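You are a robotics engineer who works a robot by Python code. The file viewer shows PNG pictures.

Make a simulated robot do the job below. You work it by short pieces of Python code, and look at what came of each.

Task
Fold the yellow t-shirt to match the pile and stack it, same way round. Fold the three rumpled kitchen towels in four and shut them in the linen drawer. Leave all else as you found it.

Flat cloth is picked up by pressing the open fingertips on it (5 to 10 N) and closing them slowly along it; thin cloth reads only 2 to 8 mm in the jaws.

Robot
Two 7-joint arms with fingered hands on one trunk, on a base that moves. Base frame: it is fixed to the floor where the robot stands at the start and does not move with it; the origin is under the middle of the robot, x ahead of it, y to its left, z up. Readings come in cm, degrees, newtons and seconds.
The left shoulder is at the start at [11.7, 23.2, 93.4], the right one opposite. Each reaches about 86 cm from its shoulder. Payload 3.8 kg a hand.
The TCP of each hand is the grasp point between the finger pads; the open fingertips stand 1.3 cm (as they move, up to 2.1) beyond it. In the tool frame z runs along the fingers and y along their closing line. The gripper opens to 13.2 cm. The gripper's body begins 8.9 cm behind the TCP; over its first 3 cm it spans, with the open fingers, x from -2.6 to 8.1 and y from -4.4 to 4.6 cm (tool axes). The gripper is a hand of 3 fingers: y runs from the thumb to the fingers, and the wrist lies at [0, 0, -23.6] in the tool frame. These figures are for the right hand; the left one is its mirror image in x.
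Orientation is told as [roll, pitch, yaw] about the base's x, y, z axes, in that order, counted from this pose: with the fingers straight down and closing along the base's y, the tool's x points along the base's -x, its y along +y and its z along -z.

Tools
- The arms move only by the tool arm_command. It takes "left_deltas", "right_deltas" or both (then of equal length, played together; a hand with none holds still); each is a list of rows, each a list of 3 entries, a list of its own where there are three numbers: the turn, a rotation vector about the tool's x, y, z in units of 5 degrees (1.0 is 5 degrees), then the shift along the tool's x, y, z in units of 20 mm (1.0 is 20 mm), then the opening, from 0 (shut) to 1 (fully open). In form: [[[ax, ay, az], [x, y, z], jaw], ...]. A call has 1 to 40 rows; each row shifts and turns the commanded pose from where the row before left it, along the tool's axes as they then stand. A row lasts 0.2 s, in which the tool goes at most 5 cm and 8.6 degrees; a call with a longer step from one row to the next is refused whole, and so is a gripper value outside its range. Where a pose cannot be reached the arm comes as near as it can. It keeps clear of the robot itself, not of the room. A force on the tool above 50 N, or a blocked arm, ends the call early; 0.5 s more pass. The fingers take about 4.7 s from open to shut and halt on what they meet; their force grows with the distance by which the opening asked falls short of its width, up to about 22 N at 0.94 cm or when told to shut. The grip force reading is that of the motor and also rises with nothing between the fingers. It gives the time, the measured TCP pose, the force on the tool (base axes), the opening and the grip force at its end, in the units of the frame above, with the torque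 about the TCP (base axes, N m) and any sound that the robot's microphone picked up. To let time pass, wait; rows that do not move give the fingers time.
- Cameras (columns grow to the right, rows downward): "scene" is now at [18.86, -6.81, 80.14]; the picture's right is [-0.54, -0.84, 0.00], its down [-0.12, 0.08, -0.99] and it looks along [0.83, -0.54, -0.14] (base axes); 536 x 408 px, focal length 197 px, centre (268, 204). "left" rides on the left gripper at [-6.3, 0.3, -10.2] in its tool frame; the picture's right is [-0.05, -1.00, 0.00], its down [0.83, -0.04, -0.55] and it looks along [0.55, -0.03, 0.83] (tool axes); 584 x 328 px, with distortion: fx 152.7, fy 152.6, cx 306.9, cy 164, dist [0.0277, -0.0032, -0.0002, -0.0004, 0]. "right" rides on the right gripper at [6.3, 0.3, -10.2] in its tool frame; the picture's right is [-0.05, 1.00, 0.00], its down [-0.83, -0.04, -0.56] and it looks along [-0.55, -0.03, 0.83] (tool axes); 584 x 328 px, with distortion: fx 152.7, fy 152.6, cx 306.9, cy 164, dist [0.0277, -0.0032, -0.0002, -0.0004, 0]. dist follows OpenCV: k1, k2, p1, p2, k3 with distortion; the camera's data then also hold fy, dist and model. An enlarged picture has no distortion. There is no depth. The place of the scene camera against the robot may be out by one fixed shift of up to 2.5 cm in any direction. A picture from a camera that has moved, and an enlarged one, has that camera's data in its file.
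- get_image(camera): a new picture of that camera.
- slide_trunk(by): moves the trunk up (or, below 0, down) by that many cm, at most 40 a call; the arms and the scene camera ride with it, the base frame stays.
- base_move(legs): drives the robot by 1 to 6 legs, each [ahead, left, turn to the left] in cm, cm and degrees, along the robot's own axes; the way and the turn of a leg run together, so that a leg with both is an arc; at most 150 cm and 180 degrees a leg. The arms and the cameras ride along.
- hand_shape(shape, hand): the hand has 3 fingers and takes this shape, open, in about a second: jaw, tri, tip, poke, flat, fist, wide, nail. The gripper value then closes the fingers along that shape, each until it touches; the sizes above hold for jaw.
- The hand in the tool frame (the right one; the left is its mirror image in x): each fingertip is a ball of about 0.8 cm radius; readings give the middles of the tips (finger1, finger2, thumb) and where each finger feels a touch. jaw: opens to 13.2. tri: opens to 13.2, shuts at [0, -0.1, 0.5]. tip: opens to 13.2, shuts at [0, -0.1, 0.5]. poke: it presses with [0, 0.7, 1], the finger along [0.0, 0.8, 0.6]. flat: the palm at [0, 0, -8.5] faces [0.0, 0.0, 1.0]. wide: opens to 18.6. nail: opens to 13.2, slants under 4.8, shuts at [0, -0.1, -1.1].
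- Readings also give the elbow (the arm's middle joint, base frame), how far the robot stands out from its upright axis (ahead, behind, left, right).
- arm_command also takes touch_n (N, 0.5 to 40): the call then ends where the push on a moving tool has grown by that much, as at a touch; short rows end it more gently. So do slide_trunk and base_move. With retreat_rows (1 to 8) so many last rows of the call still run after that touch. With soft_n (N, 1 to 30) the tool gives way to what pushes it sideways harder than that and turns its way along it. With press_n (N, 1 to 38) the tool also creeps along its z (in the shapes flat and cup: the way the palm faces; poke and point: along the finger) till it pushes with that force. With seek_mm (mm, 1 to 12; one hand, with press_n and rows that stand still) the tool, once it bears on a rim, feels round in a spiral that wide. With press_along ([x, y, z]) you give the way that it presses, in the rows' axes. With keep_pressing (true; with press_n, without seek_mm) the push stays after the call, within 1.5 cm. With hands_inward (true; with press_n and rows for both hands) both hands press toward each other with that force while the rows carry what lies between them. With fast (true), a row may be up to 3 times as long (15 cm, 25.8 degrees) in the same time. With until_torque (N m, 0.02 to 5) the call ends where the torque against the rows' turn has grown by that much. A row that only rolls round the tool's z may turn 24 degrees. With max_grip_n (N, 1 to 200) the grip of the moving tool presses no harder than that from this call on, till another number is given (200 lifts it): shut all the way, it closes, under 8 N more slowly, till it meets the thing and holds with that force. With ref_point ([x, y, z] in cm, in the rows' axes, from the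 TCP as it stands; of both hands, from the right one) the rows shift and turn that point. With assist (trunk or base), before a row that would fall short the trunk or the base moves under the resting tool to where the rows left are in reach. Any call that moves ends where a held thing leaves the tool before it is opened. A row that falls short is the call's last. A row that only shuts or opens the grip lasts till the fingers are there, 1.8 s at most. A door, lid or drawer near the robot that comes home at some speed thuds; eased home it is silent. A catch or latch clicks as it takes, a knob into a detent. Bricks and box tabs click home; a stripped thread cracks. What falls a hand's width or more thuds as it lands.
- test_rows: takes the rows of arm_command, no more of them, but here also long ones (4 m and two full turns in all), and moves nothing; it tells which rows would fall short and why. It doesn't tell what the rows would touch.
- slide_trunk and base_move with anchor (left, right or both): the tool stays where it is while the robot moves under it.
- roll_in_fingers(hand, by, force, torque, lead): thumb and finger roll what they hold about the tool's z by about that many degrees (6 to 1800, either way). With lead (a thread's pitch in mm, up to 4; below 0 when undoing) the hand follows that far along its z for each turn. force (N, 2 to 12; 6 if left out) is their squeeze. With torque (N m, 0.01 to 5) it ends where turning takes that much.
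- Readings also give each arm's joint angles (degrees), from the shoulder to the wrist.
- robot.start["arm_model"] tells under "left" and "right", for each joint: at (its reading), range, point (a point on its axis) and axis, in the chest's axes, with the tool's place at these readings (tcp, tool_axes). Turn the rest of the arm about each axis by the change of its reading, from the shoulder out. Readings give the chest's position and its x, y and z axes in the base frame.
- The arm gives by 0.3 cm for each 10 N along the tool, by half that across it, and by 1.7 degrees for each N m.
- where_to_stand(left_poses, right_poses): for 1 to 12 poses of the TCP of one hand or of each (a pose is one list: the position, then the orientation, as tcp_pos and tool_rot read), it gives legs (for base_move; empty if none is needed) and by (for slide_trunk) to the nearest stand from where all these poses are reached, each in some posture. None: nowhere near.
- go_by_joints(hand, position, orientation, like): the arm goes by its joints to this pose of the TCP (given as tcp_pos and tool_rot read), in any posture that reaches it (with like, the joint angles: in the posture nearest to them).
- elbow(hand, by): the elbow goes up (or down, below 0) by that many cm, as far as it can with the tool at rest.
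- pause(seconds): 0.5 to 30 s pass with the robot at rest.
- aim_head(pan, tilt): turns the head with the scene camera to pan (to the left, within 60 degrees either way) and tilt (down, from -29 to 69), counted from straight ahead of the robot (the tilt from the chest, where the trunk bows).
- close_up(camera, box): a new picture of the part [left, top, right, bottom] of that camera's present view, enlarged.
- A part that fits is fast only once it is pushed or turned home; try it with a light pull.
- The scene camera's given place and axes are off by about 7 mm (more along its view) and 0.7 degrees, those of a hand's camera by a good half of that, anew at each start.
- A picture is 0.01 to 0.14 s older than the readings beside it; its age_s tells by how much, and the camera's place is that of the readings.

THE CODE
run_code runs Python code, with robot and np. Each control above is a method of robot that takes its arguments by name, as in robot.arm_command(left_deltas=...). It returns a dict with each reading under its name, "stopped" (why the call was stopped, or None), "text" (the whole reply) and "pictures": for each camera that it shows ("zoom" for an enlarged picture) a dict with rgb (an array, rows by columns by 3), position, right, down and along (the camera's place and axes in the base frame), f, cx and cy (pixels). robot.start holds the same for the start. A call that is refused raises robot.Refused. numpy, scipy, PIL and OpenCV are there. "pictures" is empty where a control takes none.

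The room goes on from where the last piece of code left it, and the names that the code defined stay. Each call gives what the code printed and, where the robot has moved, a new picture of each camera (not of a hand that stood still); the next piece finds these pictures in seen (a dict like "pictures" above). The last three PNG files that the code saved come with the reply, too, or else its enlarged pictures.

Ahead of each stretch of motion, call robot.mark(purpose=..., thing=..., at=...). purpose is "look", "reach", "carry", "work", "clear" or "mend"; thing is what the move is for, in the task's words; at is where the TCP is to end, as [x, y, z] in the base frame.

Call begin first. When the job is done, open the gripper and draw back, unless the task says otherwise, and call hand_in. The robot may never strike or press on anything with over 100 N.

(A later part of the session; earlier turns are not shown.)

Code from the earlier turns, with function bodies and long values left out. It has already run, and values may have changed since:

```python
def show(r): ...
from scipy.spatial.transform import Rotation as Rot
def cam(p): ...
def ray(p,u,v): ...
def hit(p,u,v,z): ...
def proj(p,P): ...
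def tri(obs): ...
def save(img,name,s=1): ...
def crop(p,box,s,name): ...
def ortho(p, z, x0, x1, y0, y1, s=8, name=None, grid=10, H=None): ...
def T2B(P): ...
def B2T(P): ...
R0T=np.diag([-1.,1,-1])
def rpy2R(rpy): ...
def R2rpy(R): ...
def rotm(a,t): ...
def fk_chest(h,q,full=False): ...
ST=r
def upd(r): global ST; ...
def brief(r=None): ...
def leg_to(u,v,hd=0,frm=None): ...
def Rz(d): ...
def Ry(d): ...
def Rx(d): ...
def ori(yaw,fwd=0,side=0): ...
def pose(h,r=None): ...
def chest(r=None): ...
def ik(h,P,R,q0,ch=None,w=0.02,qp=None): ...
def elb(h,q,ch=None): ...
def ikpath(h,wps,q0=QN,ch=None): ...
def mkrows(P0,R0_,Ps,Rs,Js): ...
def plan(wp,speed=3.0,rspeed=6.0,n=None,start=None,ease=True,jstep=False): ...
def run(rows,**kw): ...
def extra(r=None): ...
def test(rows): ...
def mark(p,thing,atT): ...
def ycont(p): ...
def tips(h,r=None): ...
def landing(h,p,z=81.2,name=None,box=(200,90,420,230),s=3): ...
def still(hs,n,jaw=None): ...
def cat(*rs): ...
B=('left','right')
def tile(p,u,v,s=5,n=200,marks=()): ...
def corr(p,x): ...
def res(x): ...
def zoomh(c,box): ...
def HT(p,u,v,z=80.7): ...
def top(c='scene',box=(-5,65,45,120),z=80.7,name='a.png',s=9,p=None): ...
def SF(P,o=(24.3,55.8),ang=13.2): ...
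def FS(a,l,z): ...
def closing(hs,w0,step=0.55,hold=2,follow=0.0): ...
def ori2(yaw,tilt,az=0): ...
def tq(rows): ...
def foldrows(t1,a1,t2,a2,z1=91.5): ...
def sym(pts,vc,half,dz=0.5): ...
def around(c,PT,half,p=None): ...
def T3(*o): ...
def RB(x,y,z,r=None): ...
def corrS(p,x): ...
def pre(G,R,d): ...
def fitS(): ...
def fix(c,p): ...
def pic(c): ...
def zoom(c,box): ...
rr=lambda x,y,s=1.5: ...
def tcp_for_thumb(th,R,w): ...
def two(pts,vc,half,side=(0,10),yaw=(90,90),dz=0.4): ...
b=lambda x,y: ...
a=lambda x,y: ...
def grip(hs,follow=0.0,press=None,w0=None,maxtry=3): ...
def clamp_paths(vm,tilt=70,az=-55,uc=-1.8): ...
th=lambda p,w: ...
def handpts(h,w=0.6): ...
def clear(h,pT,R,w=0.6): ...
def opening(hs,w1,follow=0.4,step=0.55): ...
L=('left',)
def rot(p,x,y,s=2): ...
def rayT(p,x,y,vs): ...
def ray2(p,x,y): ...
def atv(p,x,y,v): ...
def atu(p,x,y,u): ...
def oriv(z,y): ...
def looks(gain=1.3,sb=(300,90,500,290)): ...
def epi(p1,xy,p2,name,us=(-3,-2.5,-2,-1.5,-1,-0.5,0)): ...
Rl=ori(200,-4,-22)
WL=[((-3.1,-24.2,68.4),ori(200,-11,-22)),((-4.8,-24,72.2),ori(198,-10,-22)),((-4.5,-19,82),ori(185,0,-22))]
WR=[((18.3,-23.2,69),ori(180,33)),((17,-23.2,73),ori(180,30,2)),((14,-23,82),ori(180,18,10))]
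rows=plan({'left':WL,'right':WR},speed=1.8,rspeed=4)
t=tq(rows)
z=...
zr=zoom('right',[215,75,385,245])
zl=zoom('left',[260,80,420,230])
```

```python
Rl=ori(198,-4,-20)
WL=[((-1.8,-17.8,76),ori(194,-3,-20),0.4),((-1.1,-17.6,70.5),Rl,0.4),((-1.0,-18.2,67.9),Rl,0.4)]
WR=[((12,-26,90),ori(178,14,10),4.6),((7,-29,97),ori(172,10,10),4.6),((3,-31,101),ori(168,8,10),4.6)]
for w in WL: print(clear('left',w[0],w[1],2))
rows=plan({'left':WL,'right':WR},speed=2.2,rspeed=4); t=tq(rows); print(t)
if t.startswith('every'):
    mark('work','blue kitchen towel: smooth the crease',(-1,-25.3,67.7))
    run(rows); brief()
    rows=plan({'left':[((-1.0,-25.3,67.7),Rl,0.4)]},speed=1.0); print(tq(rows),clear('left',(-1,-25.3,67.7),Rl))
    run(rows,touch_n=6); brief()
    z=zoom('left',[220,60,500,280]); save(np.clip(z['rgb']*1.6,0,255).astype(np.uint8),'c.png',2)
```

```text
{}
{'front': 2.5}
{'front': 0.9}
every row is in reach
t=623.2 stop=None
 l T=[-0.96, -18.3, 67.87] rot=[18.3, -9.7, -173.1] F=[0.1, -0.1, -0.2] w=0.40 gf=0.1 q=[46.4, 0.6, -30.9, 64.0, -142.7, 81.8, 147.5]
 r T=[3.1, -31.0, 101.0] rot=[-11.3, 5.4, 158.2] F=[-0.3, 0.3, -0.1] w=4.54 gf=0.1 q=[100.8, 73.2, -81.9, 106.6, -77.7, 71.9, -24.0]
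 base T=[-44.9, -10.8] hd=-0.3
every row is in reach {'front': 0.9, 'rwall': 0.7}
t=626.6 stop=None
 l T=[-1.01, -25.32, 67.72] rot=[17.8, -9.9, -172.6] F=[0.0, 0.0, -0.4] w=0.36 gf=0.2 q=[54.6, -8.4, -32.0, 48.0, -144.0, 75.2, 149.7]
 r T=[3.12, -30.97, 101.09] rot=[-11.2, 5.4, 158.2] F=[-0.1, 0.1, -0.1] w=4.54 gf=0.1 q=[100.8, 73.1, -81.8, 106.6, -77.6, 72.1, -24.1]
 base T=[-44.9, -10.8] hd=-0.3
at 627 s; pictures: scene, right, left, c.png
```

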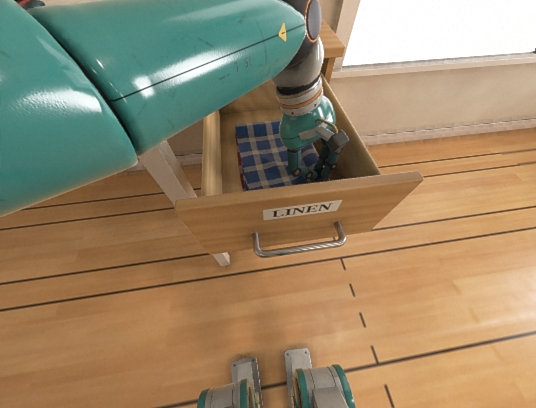

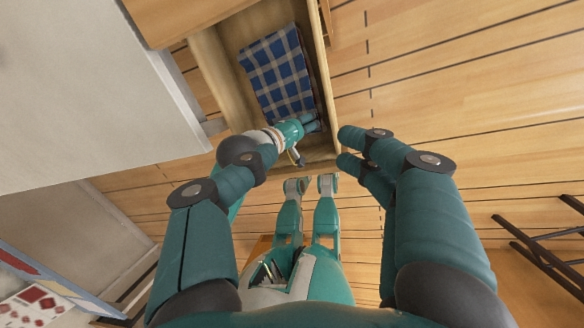

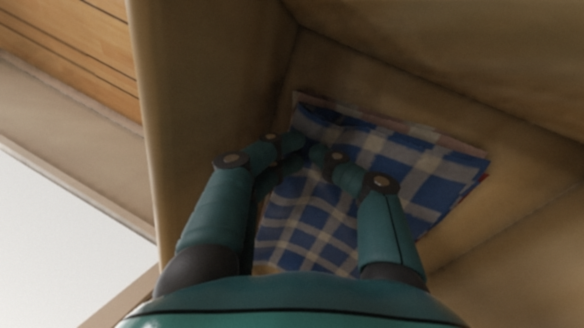

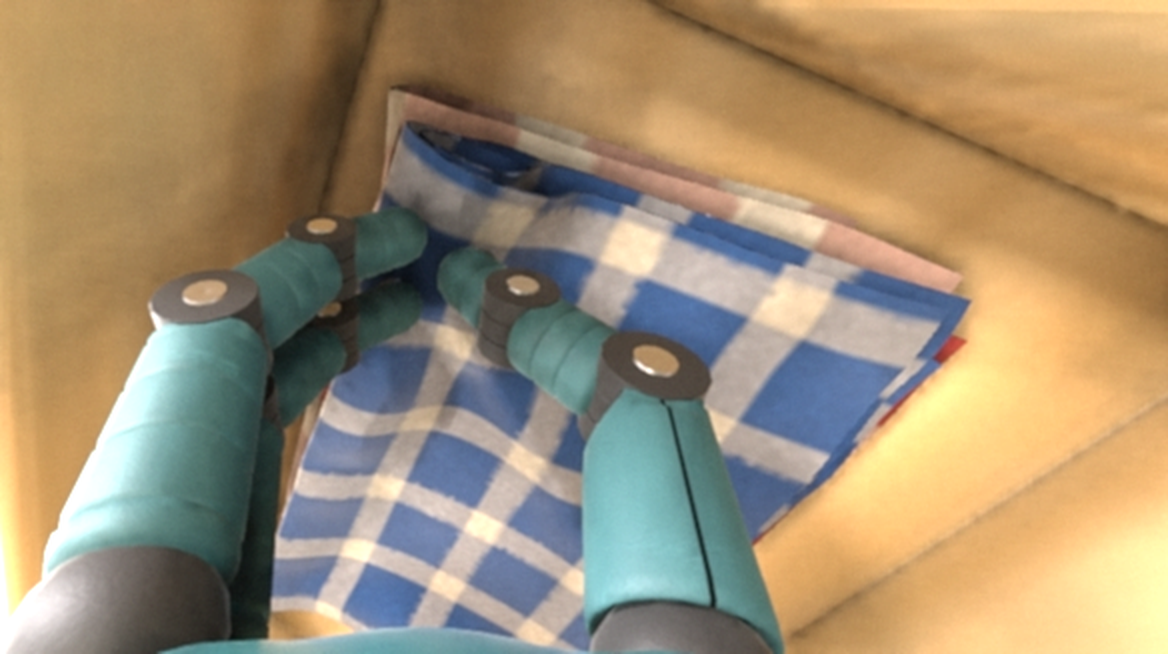

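```python
rows=plan({'left':[((-1.0,-25.4,65.4),Rl,0.4)]},speed=0.6)
run(rows,touch_n=3); brief()
mark('clear','blue kitchen towel',RB(41,19,102))
WL=[((-1.4,-24.8,71),Rl,0.4),((-3.5,-19,83),ori(185,0,-20),3)]
rows=plan({'left':WL},speed=2.6); print(tq(rows))
run(rows)
z=zoom('left',[260,80,420,230]); save(np.clip(z['rgb']*1.6,0,255).astype(np.uint8),'b.png',2)
z=zoom('right',[210,10,350,140]); save(np.clip(z['rgb']*1.4,0,255).astype(np.uint8),'a.png',2)
z=zoom('scene',[215,95,345,200]); save(np.clip(z['rgb']*1.3,0,255).astype(np.uint8),'c.png',2)
```

```text
t=628.1 stop=None
 l T=[-0.96, -25.39, 65.42] rot=[17.8, -9.9, -172.6] F=[0.1, -0.4, 0.1] w=0.36 gf=0.1 q=[55.9, -9.8, -31.8, 40.5, -143.2, 70.1, 146.7]
 r T=[3.12, -30.98, 101.09] rot=[-11.2, 5.4, 158.2] F=[-0.1, 0.4, -0.1] w=4.54 gf=0.1 q=[100.8, 73.1, -81.8, 106.6, -77.6, 72.1, -24.1]
 base T=[-44.9, -10.8] hd=-0.3
every row is in reach
at 631 s; pictures: scene, left, b.png, a.png, c.png
```

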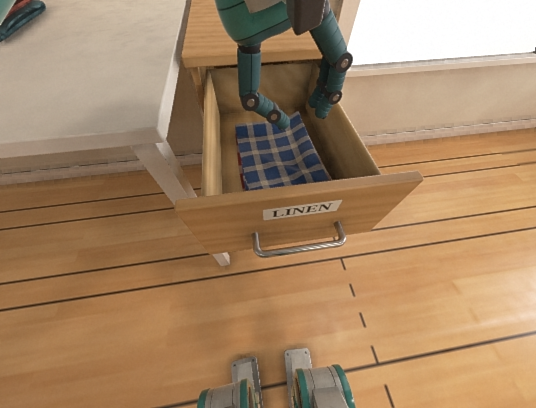

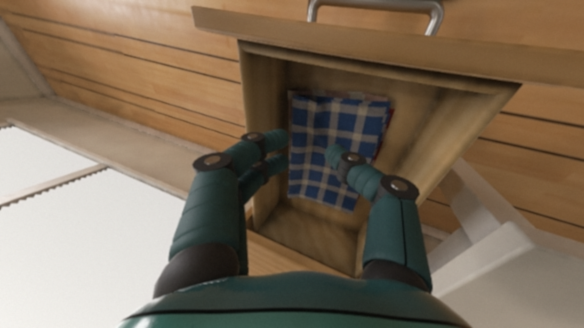

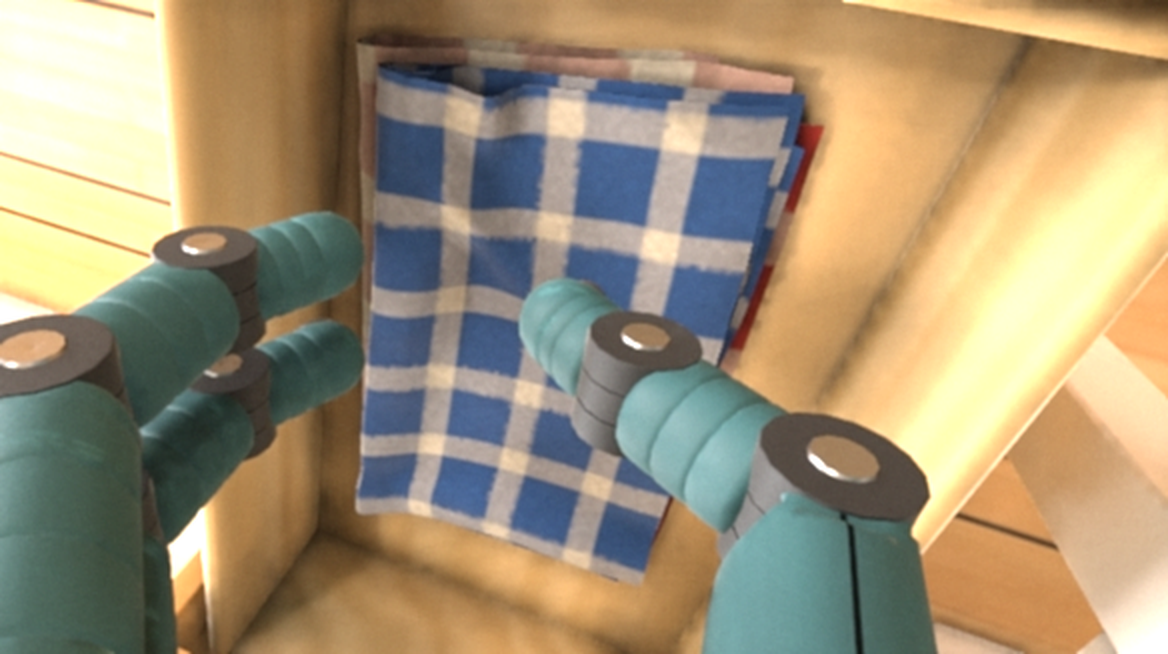

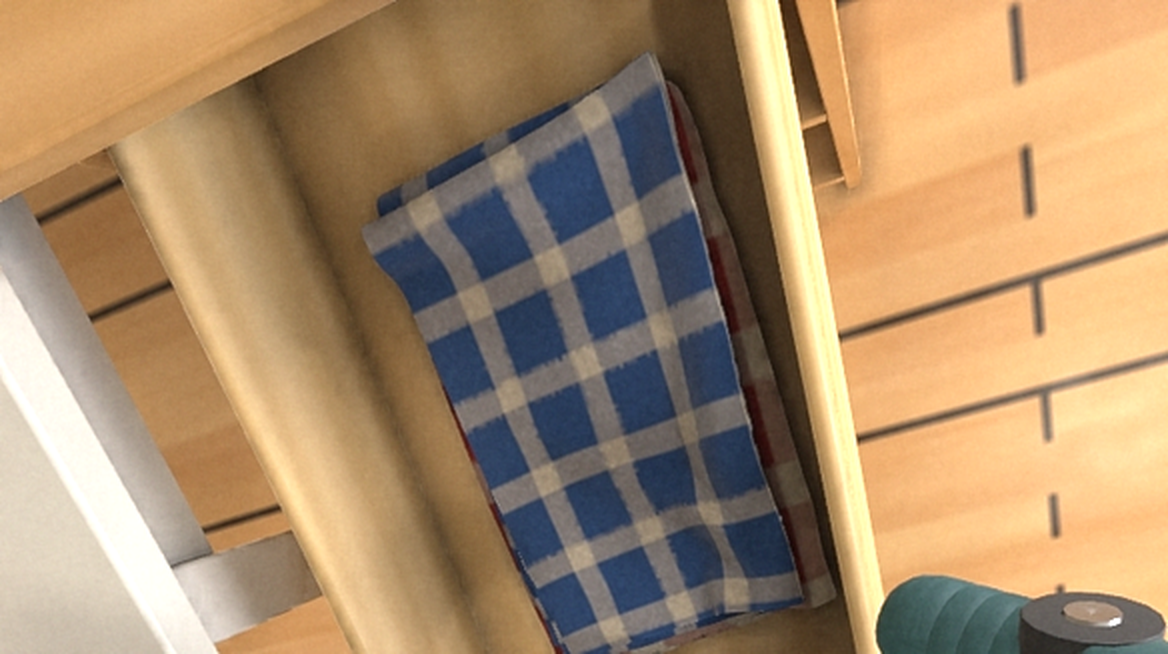

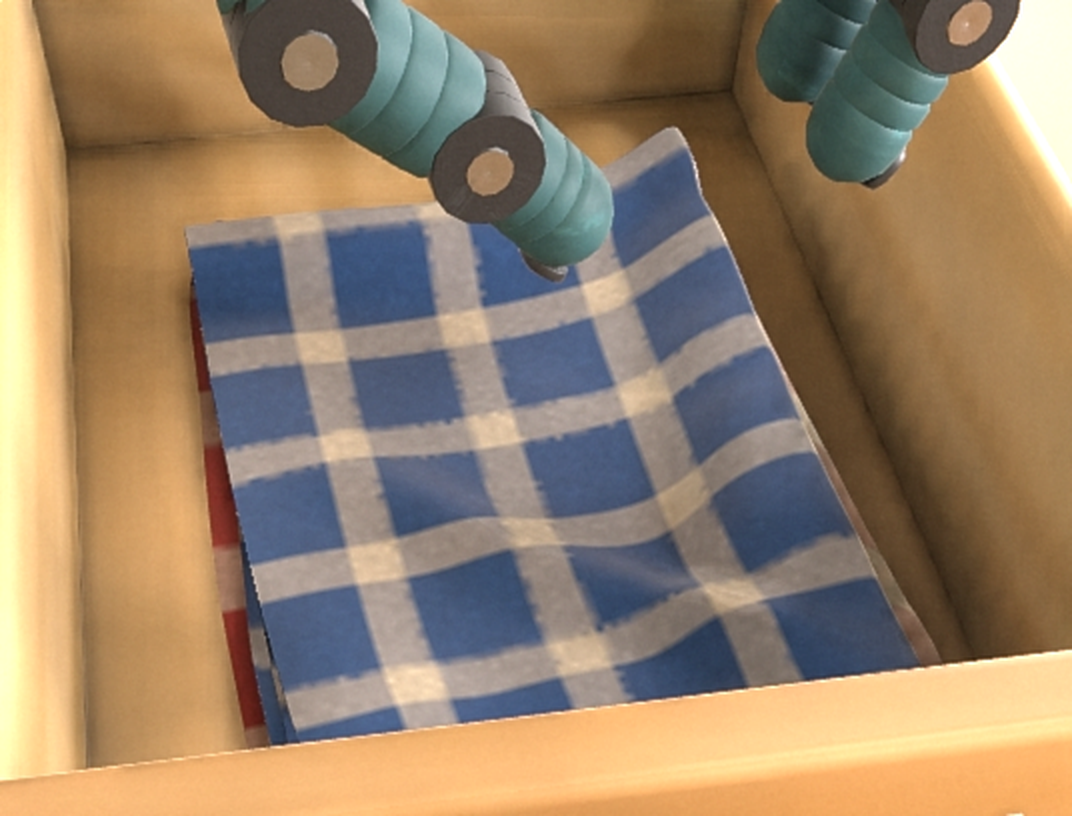

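```python
WL=[(RB(43,3,93),ori(135,5,-16),4.6),(RB(46,19,102),ori(60,10,-6),4.6)]
rows=plan({'left':WL},speed=3.5,rspeed=8)
t=tq(rows); print(t)
if t.startswith('every'):
    mark('reach','green kitchen towel',(25,147,102))
    run(rows)
    upd(robot.aim_head(pan=0,tilt=36))
    upd(robot.base_move(legs=[leg_to(-21.5,128)])); brief()
    ps,pl,pr=pic('scene'),pic('left'),pic('right')
    zs=around('scene',(52,130,82),22) if False else zoom('scene',[180,105,356,195]); save(np.clip(zs['rgb']*1.4,0,255).astype(np.uint8),'a.png',2)
    ortho(pl,81,32,70,108,156,s=20,name='b.png',H=T2B,grid=5)
    ortho(pr,81,32,70,108,156,s=20,name='c.png',H=T2B,grid=5)
```

```text
every row is in reach
t=648.5 stop=None
 l T=[25.95, 146.97, 102.03] rot=[-11.5, 0.3, 50.5] F=[-0.2, -0.4, -0.5] w=4.54 gf=0.1 q=[73.4, 61.7, -40.2, 112.8, -95.5, 99.7, 33.5]
 r T=[27.7, 108.08, 101.03] rot=[-11.2, 5.3, 157.9] F=[-0.3, 0.4, -0.4] w=4.54 gf=0.1 q=[100.6, 73.0, -81.9, 106.5, -77.7, 71.9, -24.1]
 base T=[-20.2, 128.1] hd=-0.5
at 649 s; pictures: scene, right, left, a.png, b.png, c.png
```

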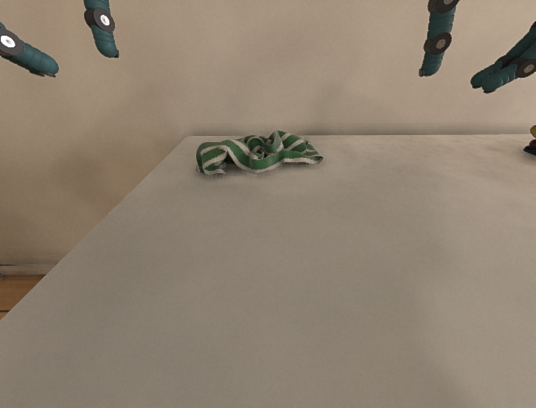

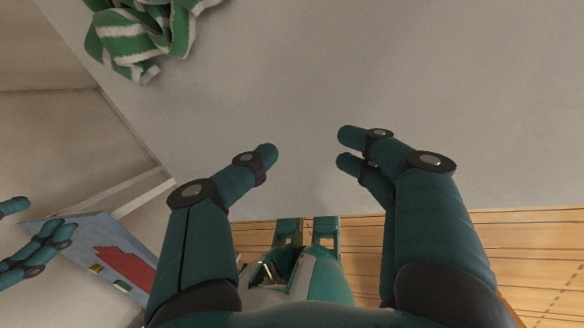

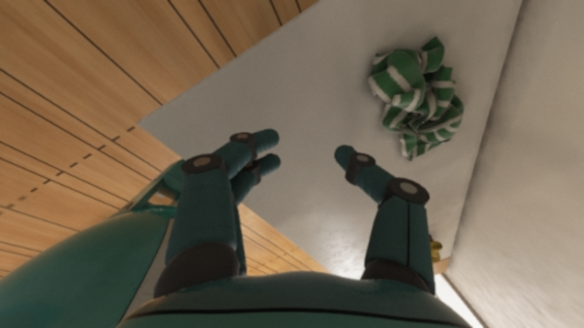

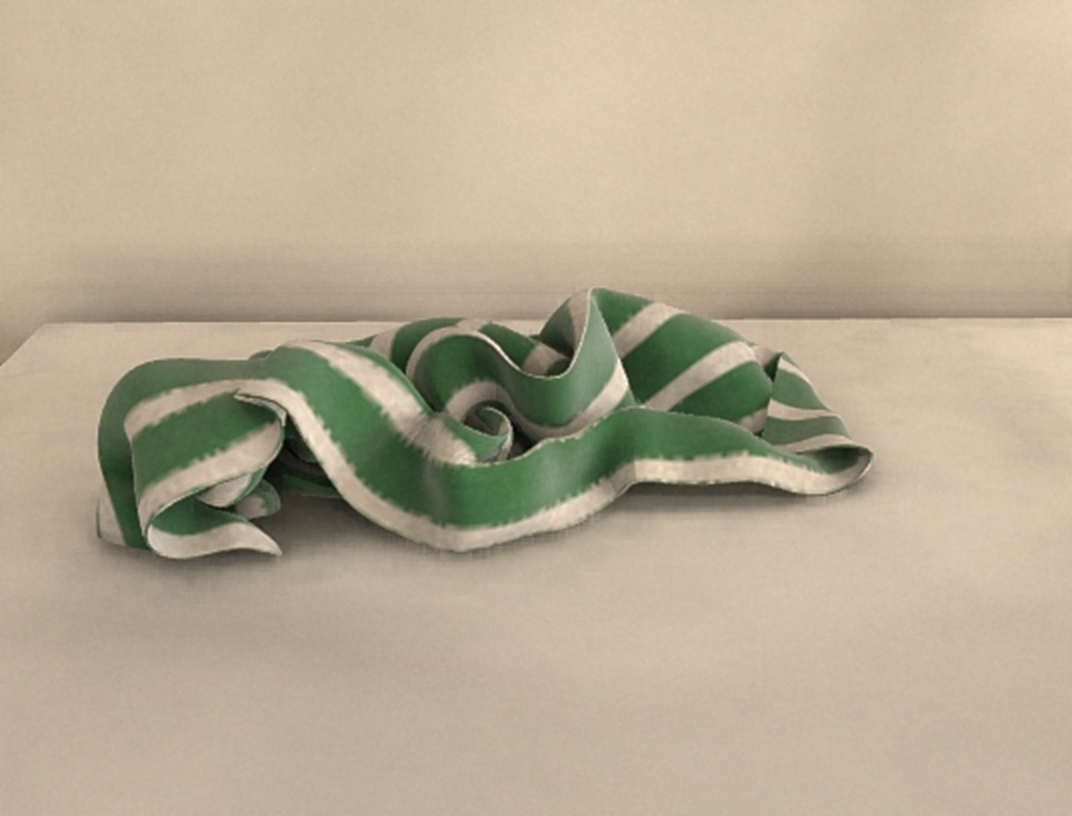

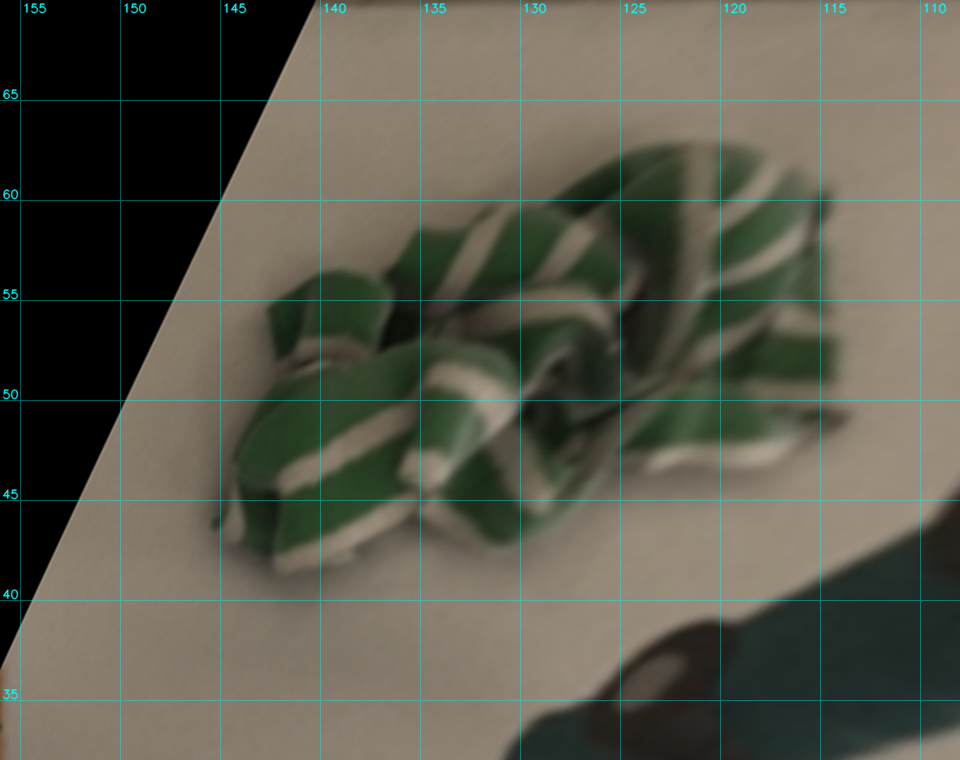

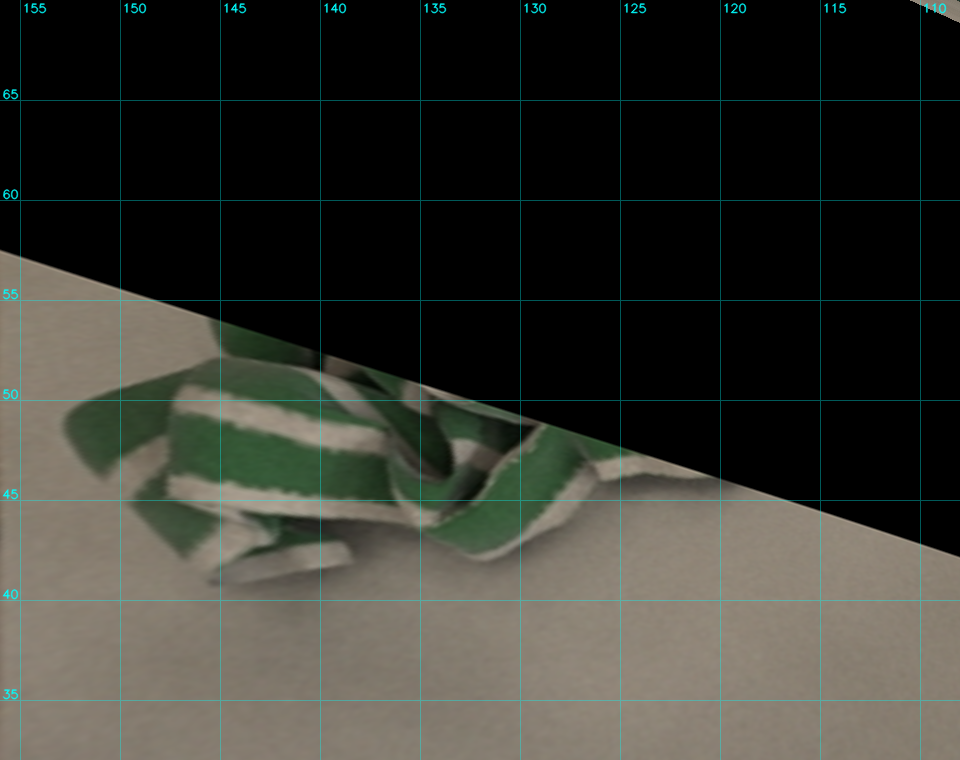

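```python
zs1=zoom('scene',[188,128,258,182]); save(np.clip(zs1['rgb']*1.5,0,255).astype(np.uint8),'a.png',2)
zs2=zoom('scene',[268,120,338,174]); save(np.clip(zs2['rgb']*1.5,0,255).astype(np.uint8),'b.png',2)
zl=zoom('left',[350,25,480,170]); save(np.clip(zl['rgb']*1.6,0,255).astype(np.uint8),'c.png',2)
```

```text
at 649 s; pictures: a.png, b.png, c.png
```

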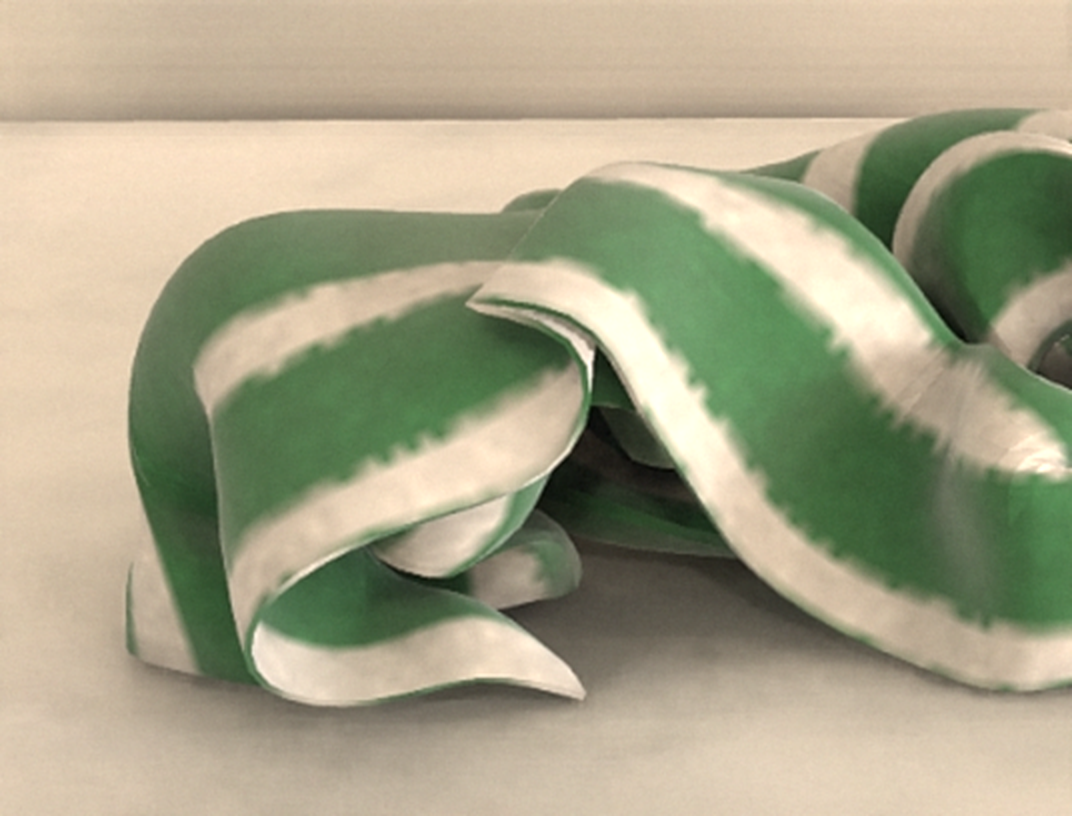

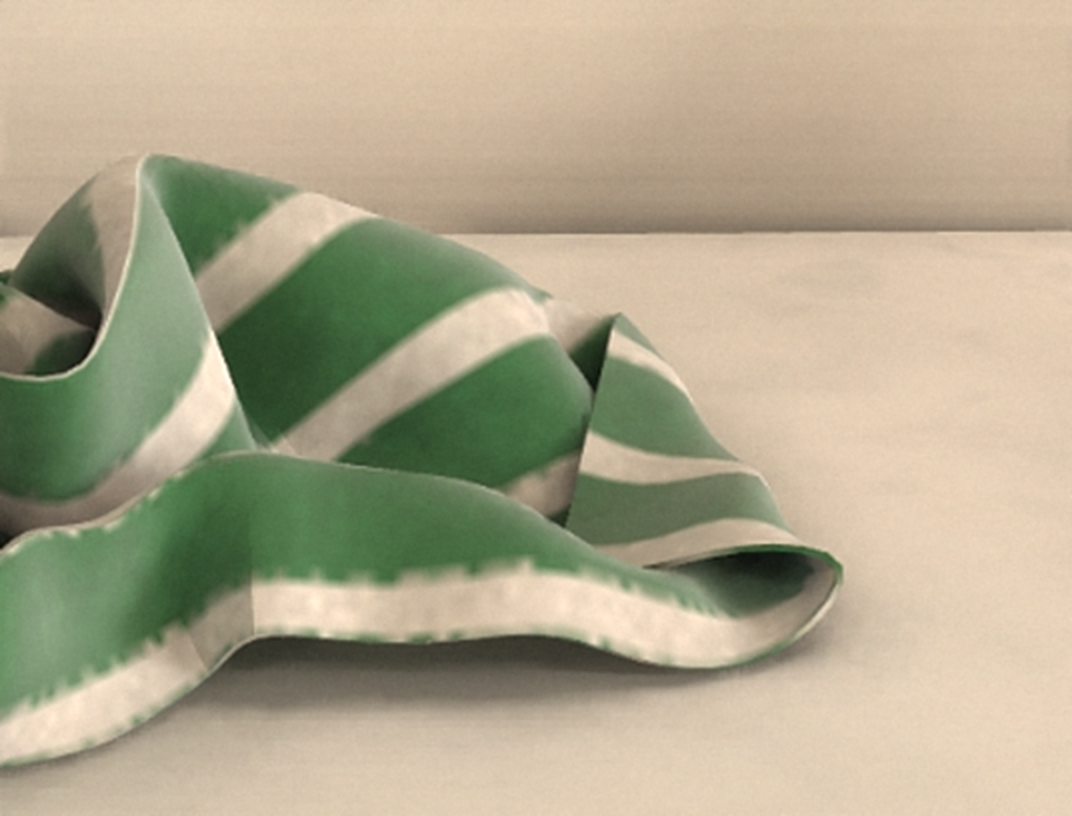

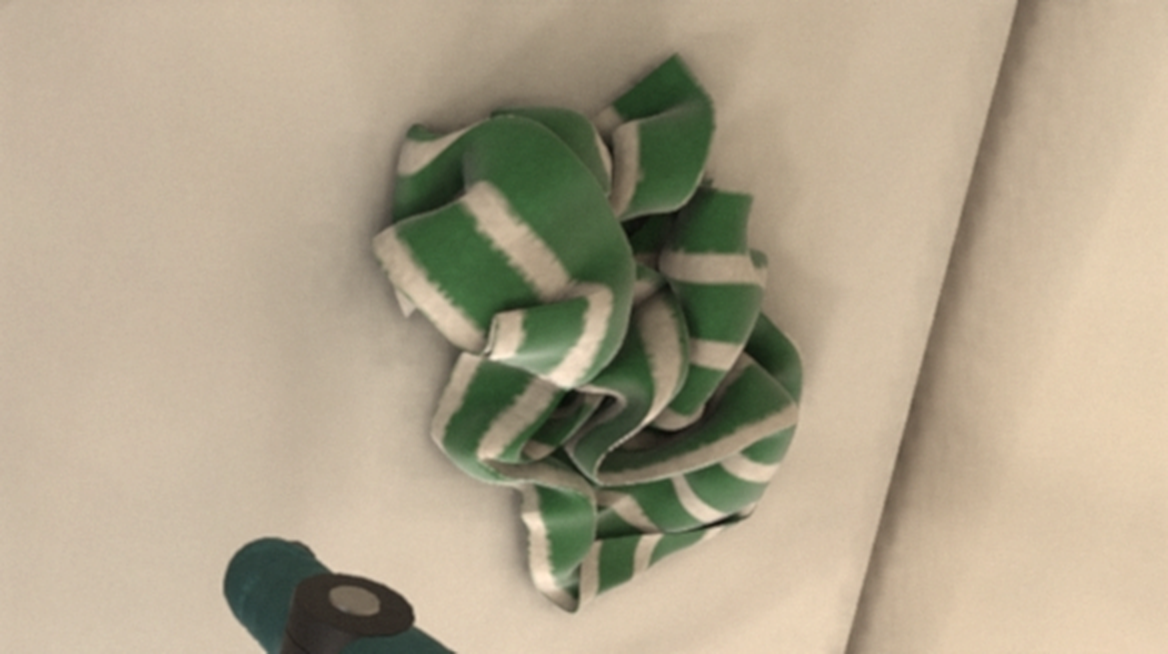

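```python
print('B',HT(zl,676/2,55/2,80.7),HT(zl,612/2,105/2,80.7),HT(zl,712/2,103/2,80.7),'roll',HT(zl,640/2,122/2,82),HT(zl,625/2,170/2,83))
print('A',T3((zs1,584/2,698/2),(zl,408/2,316/2)),'loop',T3((zs1,240/2,590/2),(zl,375/2,240/2)),'pleat',T3((zs1,468/2,303/2),(zl,494/2,314/2)))
def R2rpy(R): return Rot.from_matrix(R@R0T.T).as_euler('xyz',degrees=True).tolist()
print(R2rpy(pose('left')[1]),ST['left_tool_rot'])
for R,nm in [(ori(80,0),'vert'),(ori2(0,25,-45),'25/-45'),(ori2(0,40,-30),'40/-30'),(ori2(0,40,0),'40/0')]:
    P=(54,139.8,81.5)
    rows=plan({'left':[((45,143,92),R),(P,R)]},speed=4,rspeed=8); 
    t=robot.test_rows(**rows); print(nm,[l for l in t['text'].split('\n') if 'fingertips' not in l][:2])
    w=robot.where_to_stand(left_poses=[list(map(float,T2B(P)))+R2rpy(R)]); print('   ',w['text'][:200])
print(ST['chest position'],ST['chest axes'],ST['stands out'])
```

```text
B [ 54.99 142.4   80.7 ] [ 52.28 141.91  80.7 ] [ 56.69 139.79  80.7 ] roll [ 52.42 141.2   82.  ] [ 50.98 140.13  83.  ]
A (array([ 42.4, 138. ,  80.4]), [0.17, 0.17]) loop (array([ 40.8, 142.6,  82.7]), [0.16, 0.16]) pleat (array([ 42.9, 139.1,  86.2]), [0.07, 0.07])
[-11.5, 0.30000000000000676, 50.5] [-11.5, 0.3, 50.5]
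vert ['left hand would fall short: row 8, 9, 10, 11, 12 (row 8: the arm is stretched; short by 2.8 cm and 0.0 degrees; no clear posture reaches the last pose from here; it does with the base 10.0 cm ahead and 0.0 to the left and the trunk moved by -15.0; with assist the robot looks for a place from which the rows are in reach)']
    legs: [[7.5, -7.5, 0.0], [0.0, 0.0, -30.0]]
by: -10.0
25/-45 ['left hand would fall short: row 18, 19 (row 18: the arm is stretched; short by 2.5 cm and 0.0 degrees; the last pose is in reach with the trunk moved by -15.0 cm; with assist the robot looks for a place from which the rows are in reach)']
    legs: [[0.0, 0.0, -30.0]]
by: -10.0
40/-30 ['every row is in reach']
    legs: [[0.0, 0.0, -15.0]]
by: -10.0
40/0 ['every row is in reach']
    legs: [[0.0, 0.0, -15.0]]
by: -10.0
[43.85, 119.42, 117.34] [[0.9684, -0.1694, -0.1829], [0.1723, 0.985, 0.0], [0.1802, -0.0315, 0.9831]] [56.0, 28.0, 53.0, 54.0]
at 649 s; pictures: scene
```

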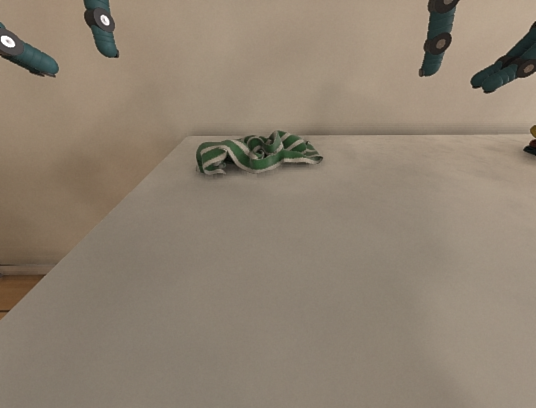

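```python
Rp=ori(8,12)
WL=[((37,145,94),ori(25,12,-2),3.6),((42.0,142.8,88),Rp,3.6)]
rows=plan({'left':WL},speed=3.0,rspeed=8); t=tq(rows); print(t)
print(tq(cat(rows,plan({'left':[((42.0,142.8,81.6),Rp,3.6)]},start={'left':(T2B(WL[-1][0]),Rp)}))))
if t.startswith('every'):
    mark('reach','green kitchen towel: hem by a corner',(42,142.8,81.6))
    run(rows); brief()
    pl=pic('left'); ortho(pl,82,32,60,130,152,s=32,name='a.png',H=T2B,grid=2)
    z=zoom('left',[180,20,440,240]); save(np.clip(z['rgb']*1.5,0,255).astype(np.uint8),'b.png',2)
    print(np.round([B2T(x) for x in tips('left')],1))
```

```text
every row is in reach
every row is in reach
t=651.0 stop=None
 l T=[41.96, 142.79, 88.06] rot=[-1.6, -11.9, -1.3] F=[-0.2, -0.5, -0.6] w=3.67 gf=0.1 q=[79.9, 37.6, -59.8, 67.4, -112.8, 82.5, -37.4]
 r T=[27.67, 108.08, 101.06] rot=[-11.2, 5.4, 157.9] F=[0.1, 0.3, -0.2] w=4.54 gf=0.1 q=[100.7, 73.0, -81.9, 106.5, -77.7, 71.9, -24.1]
 base T=[-20.2, 128.1] hd=-0.5
[[ 42.8 145.5  87.7]
 [ 40.6 145.2  87.3]
 [ 42.4 140.1  87.7]]
at 651 s; pictures: scene, left, a.png, b.png
```

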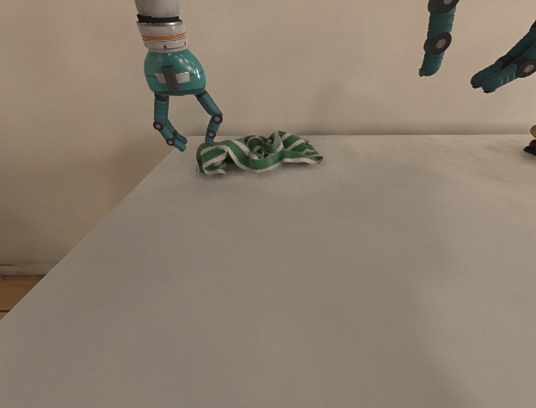

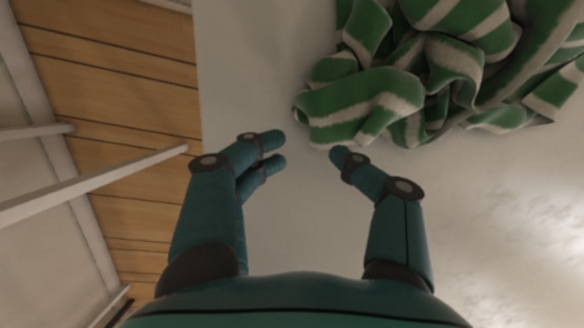

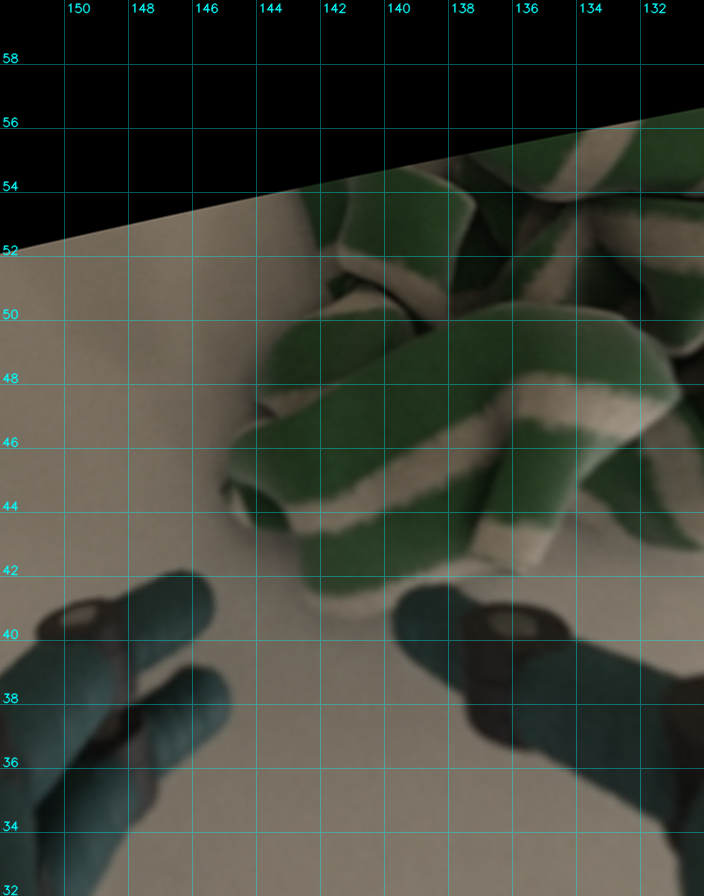

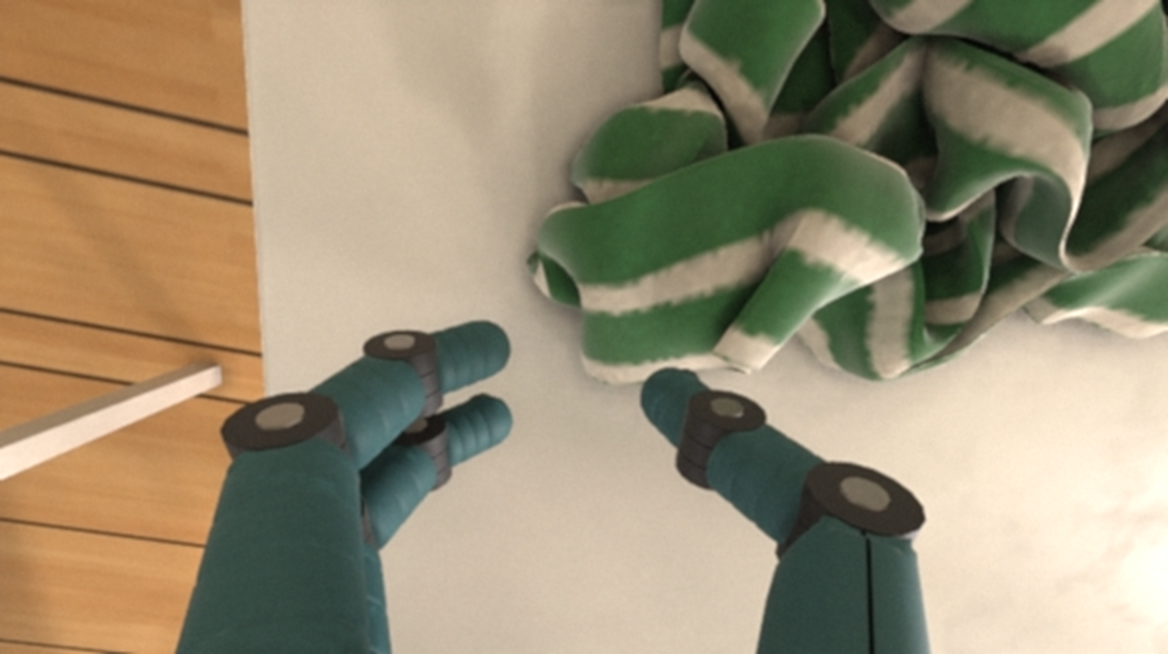

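```python
ps=pic('scene'); pl=pic('left')
save(ps['rgb'],'s.png',2); save(pl['rgb'],'l.png',2)
print(brief())
import inspect
```

```text
t=651.0 stop=None
 l T=[41.96, 142.79, 88.06] rot=[-1.6, -11.9, -1.3] F=[-0.2, -0.5, -0.6] w=3.67 gf=0.1 q=[79.9, 37.6, -59.8, 67.4, -112.8, 82.5, -37.4]
 r T=[27.67, 108.08, 101.06] rot=[-11.2, 5.4, 157.9] F=[0.1, 0.3, -0.2] w=4.54 gf=0.1 q=[100.7, 73.0, -81.9, 106.5, -77.7, 71.9, -24.1]
 base T=[-20.2, 128.1] hd=-0.5
None
at 651 s; pictures: s.png, l.png
```

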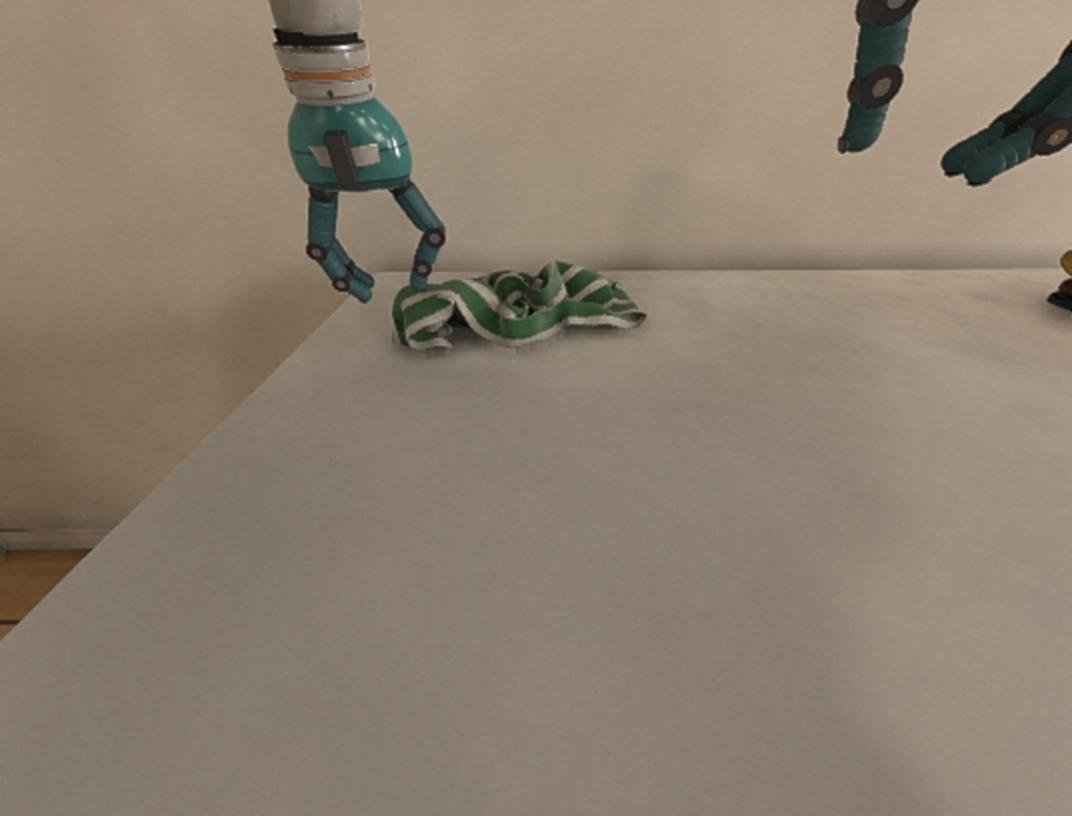

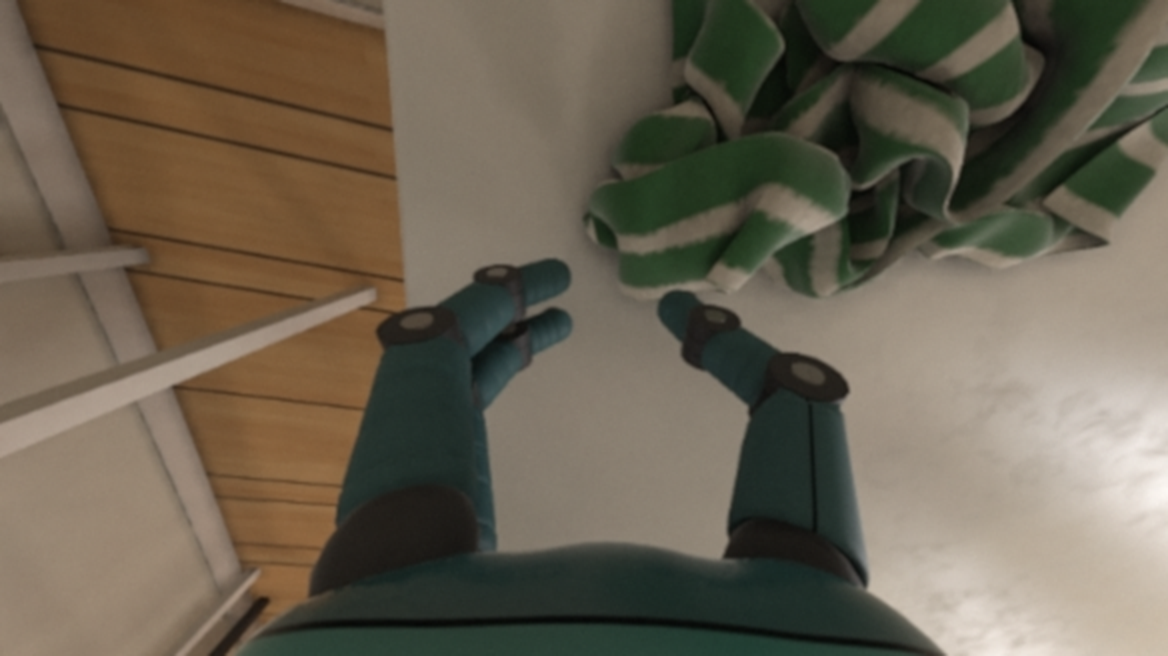

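```python
z1=zoom('left',[280,40,460,170]); z2=zoom('scene',[185,120,265,185])
save(z1['rgb'],'a.png',2 if z1['rgb'].shape[1]<700 else 1); save(z2['rgb'],'b.png',2 if z2['rgb'].shape[1]<700 else 1)
print(z1['rgb'].shape,z2['rgb'].shape)
```

```text
(327, 584, 3) (408, 536, 3)
at 651 s; pictures: a.png, b.png
```

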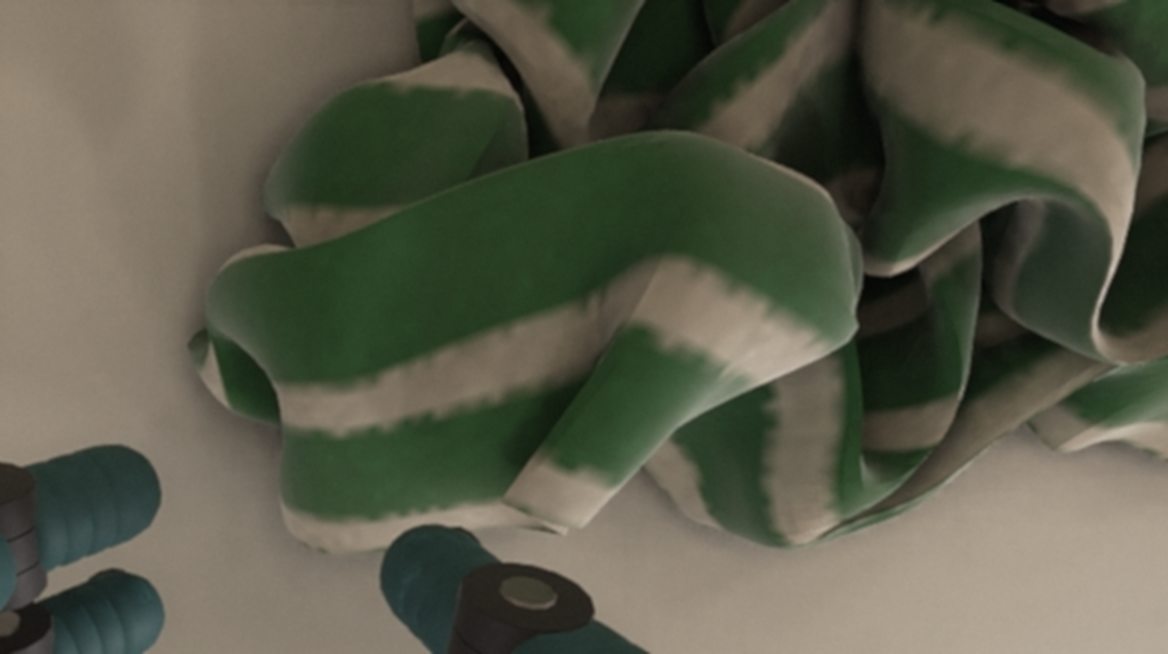

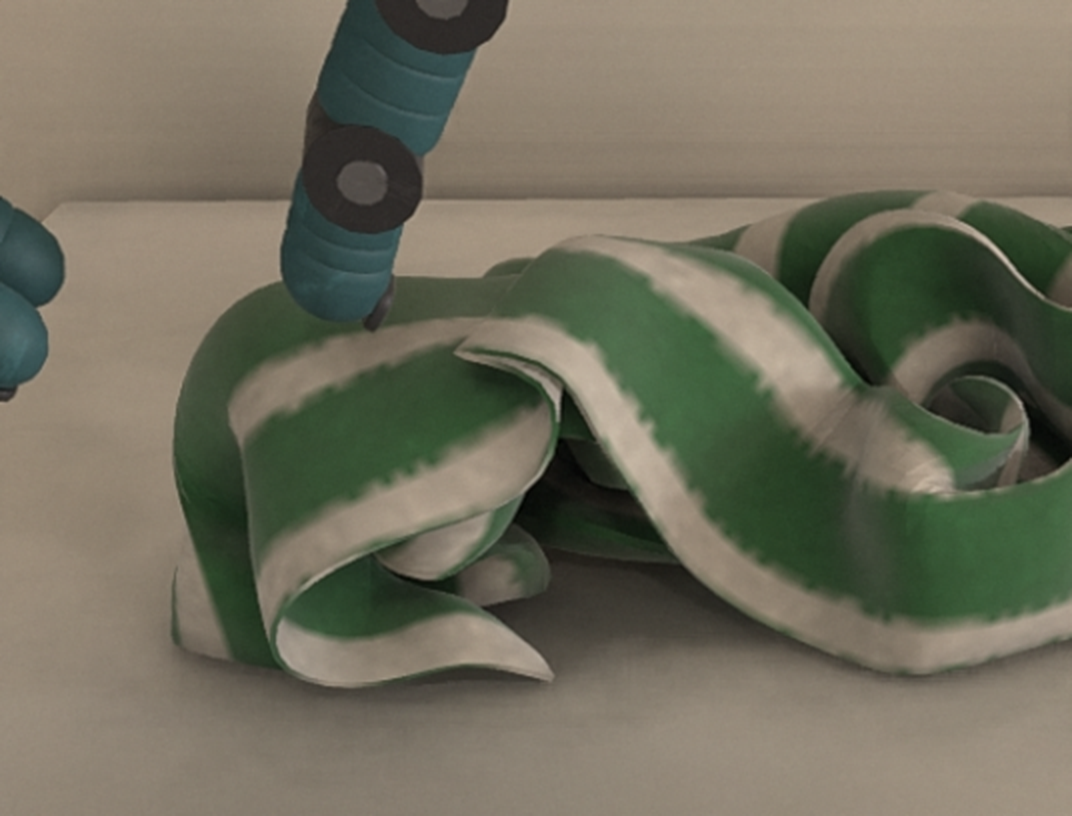

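```python
mark('reach','green kitchen towel',(42.3,142.4,81.6))
rows=plan({'left':[((42.3,142.5,84.5),None,None),((42.3,142.4,82.0),None,None)]},speed=1.5)
print(tq(rows))
run(rows,touch_n=8); brief()
run(still(L,5),press_n=6); brief()
grip(L,press=6)
z2=zoom('scene',[170,110,280,195]); save(z2['rgb'],'b.png',2)
```

```text
every row is in reach
t=654.0 stop=None
 l T=[42.33, 142.35, 81.99] rot=[-1.6, -11.9, -1.2] F=[-0.3, -0.5, -0.1] w=3.67 gf=0.0 q=[76.6, 33.3, -62.2, 61.0, -115.2, 75.9, -39.2]
 r T=[27.67, 108.08, 101.05] rot=[-11.2, 5.4, 157.9] F=[-0.1, 0.4, -0.4] w=4.54 gf=0.2 q=[100.6, 73.0, -81.9, 106.5, -77.7, 71.9, -24.1]
 base T=[-20.2, 128.1] hd=-0.5
t=655.1 stop=None
 l T=[42.47, 142.39, 81.62] rot=[-1.6, -12.0, -1.2] F=[-1.3, 0.4, 6.7] w=3.49 gf=0.0 q=[76.5, 32.9, -62.3, 59.9, -115.3, 75.4, -39.7]
 r T=[27.6, 108.08, 101.04] rot=[-11.2, 5.4, 157.9] F=[-0.1, 0.5, -0.2] w=4.54 gf=0.0 q=[100.6, 72.9, -82.0, 106.4, -77.7, 71.9, -24.1]
 base T=[-20.2, 128.1] hd=-0.5
t=658.0 stop=None
 l T=[42.58, 142.3, 81.23] rot=[-1.7, -12.0, -1.2] F=[-0.1, -0.7, 5.1] w=0.86 gf=22.6 q=[76.3, 32.5, -62.4, 59.2, -115.4, 74.8, -40.1]
 r T=[27.62, 108.04, 101.05] rot=[-11.2, 5.4, 157.9] F=[-0.1, 0.2, 0.0] w=4.54 gf=0.0 q=[100.6, 73.0, -82.0, 106.5, -77.7, 71.9, -24.1]
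 base T=[-20.2, 128.1] hd=-0.5
at 658 s; pictures: scene, left, b.png
```

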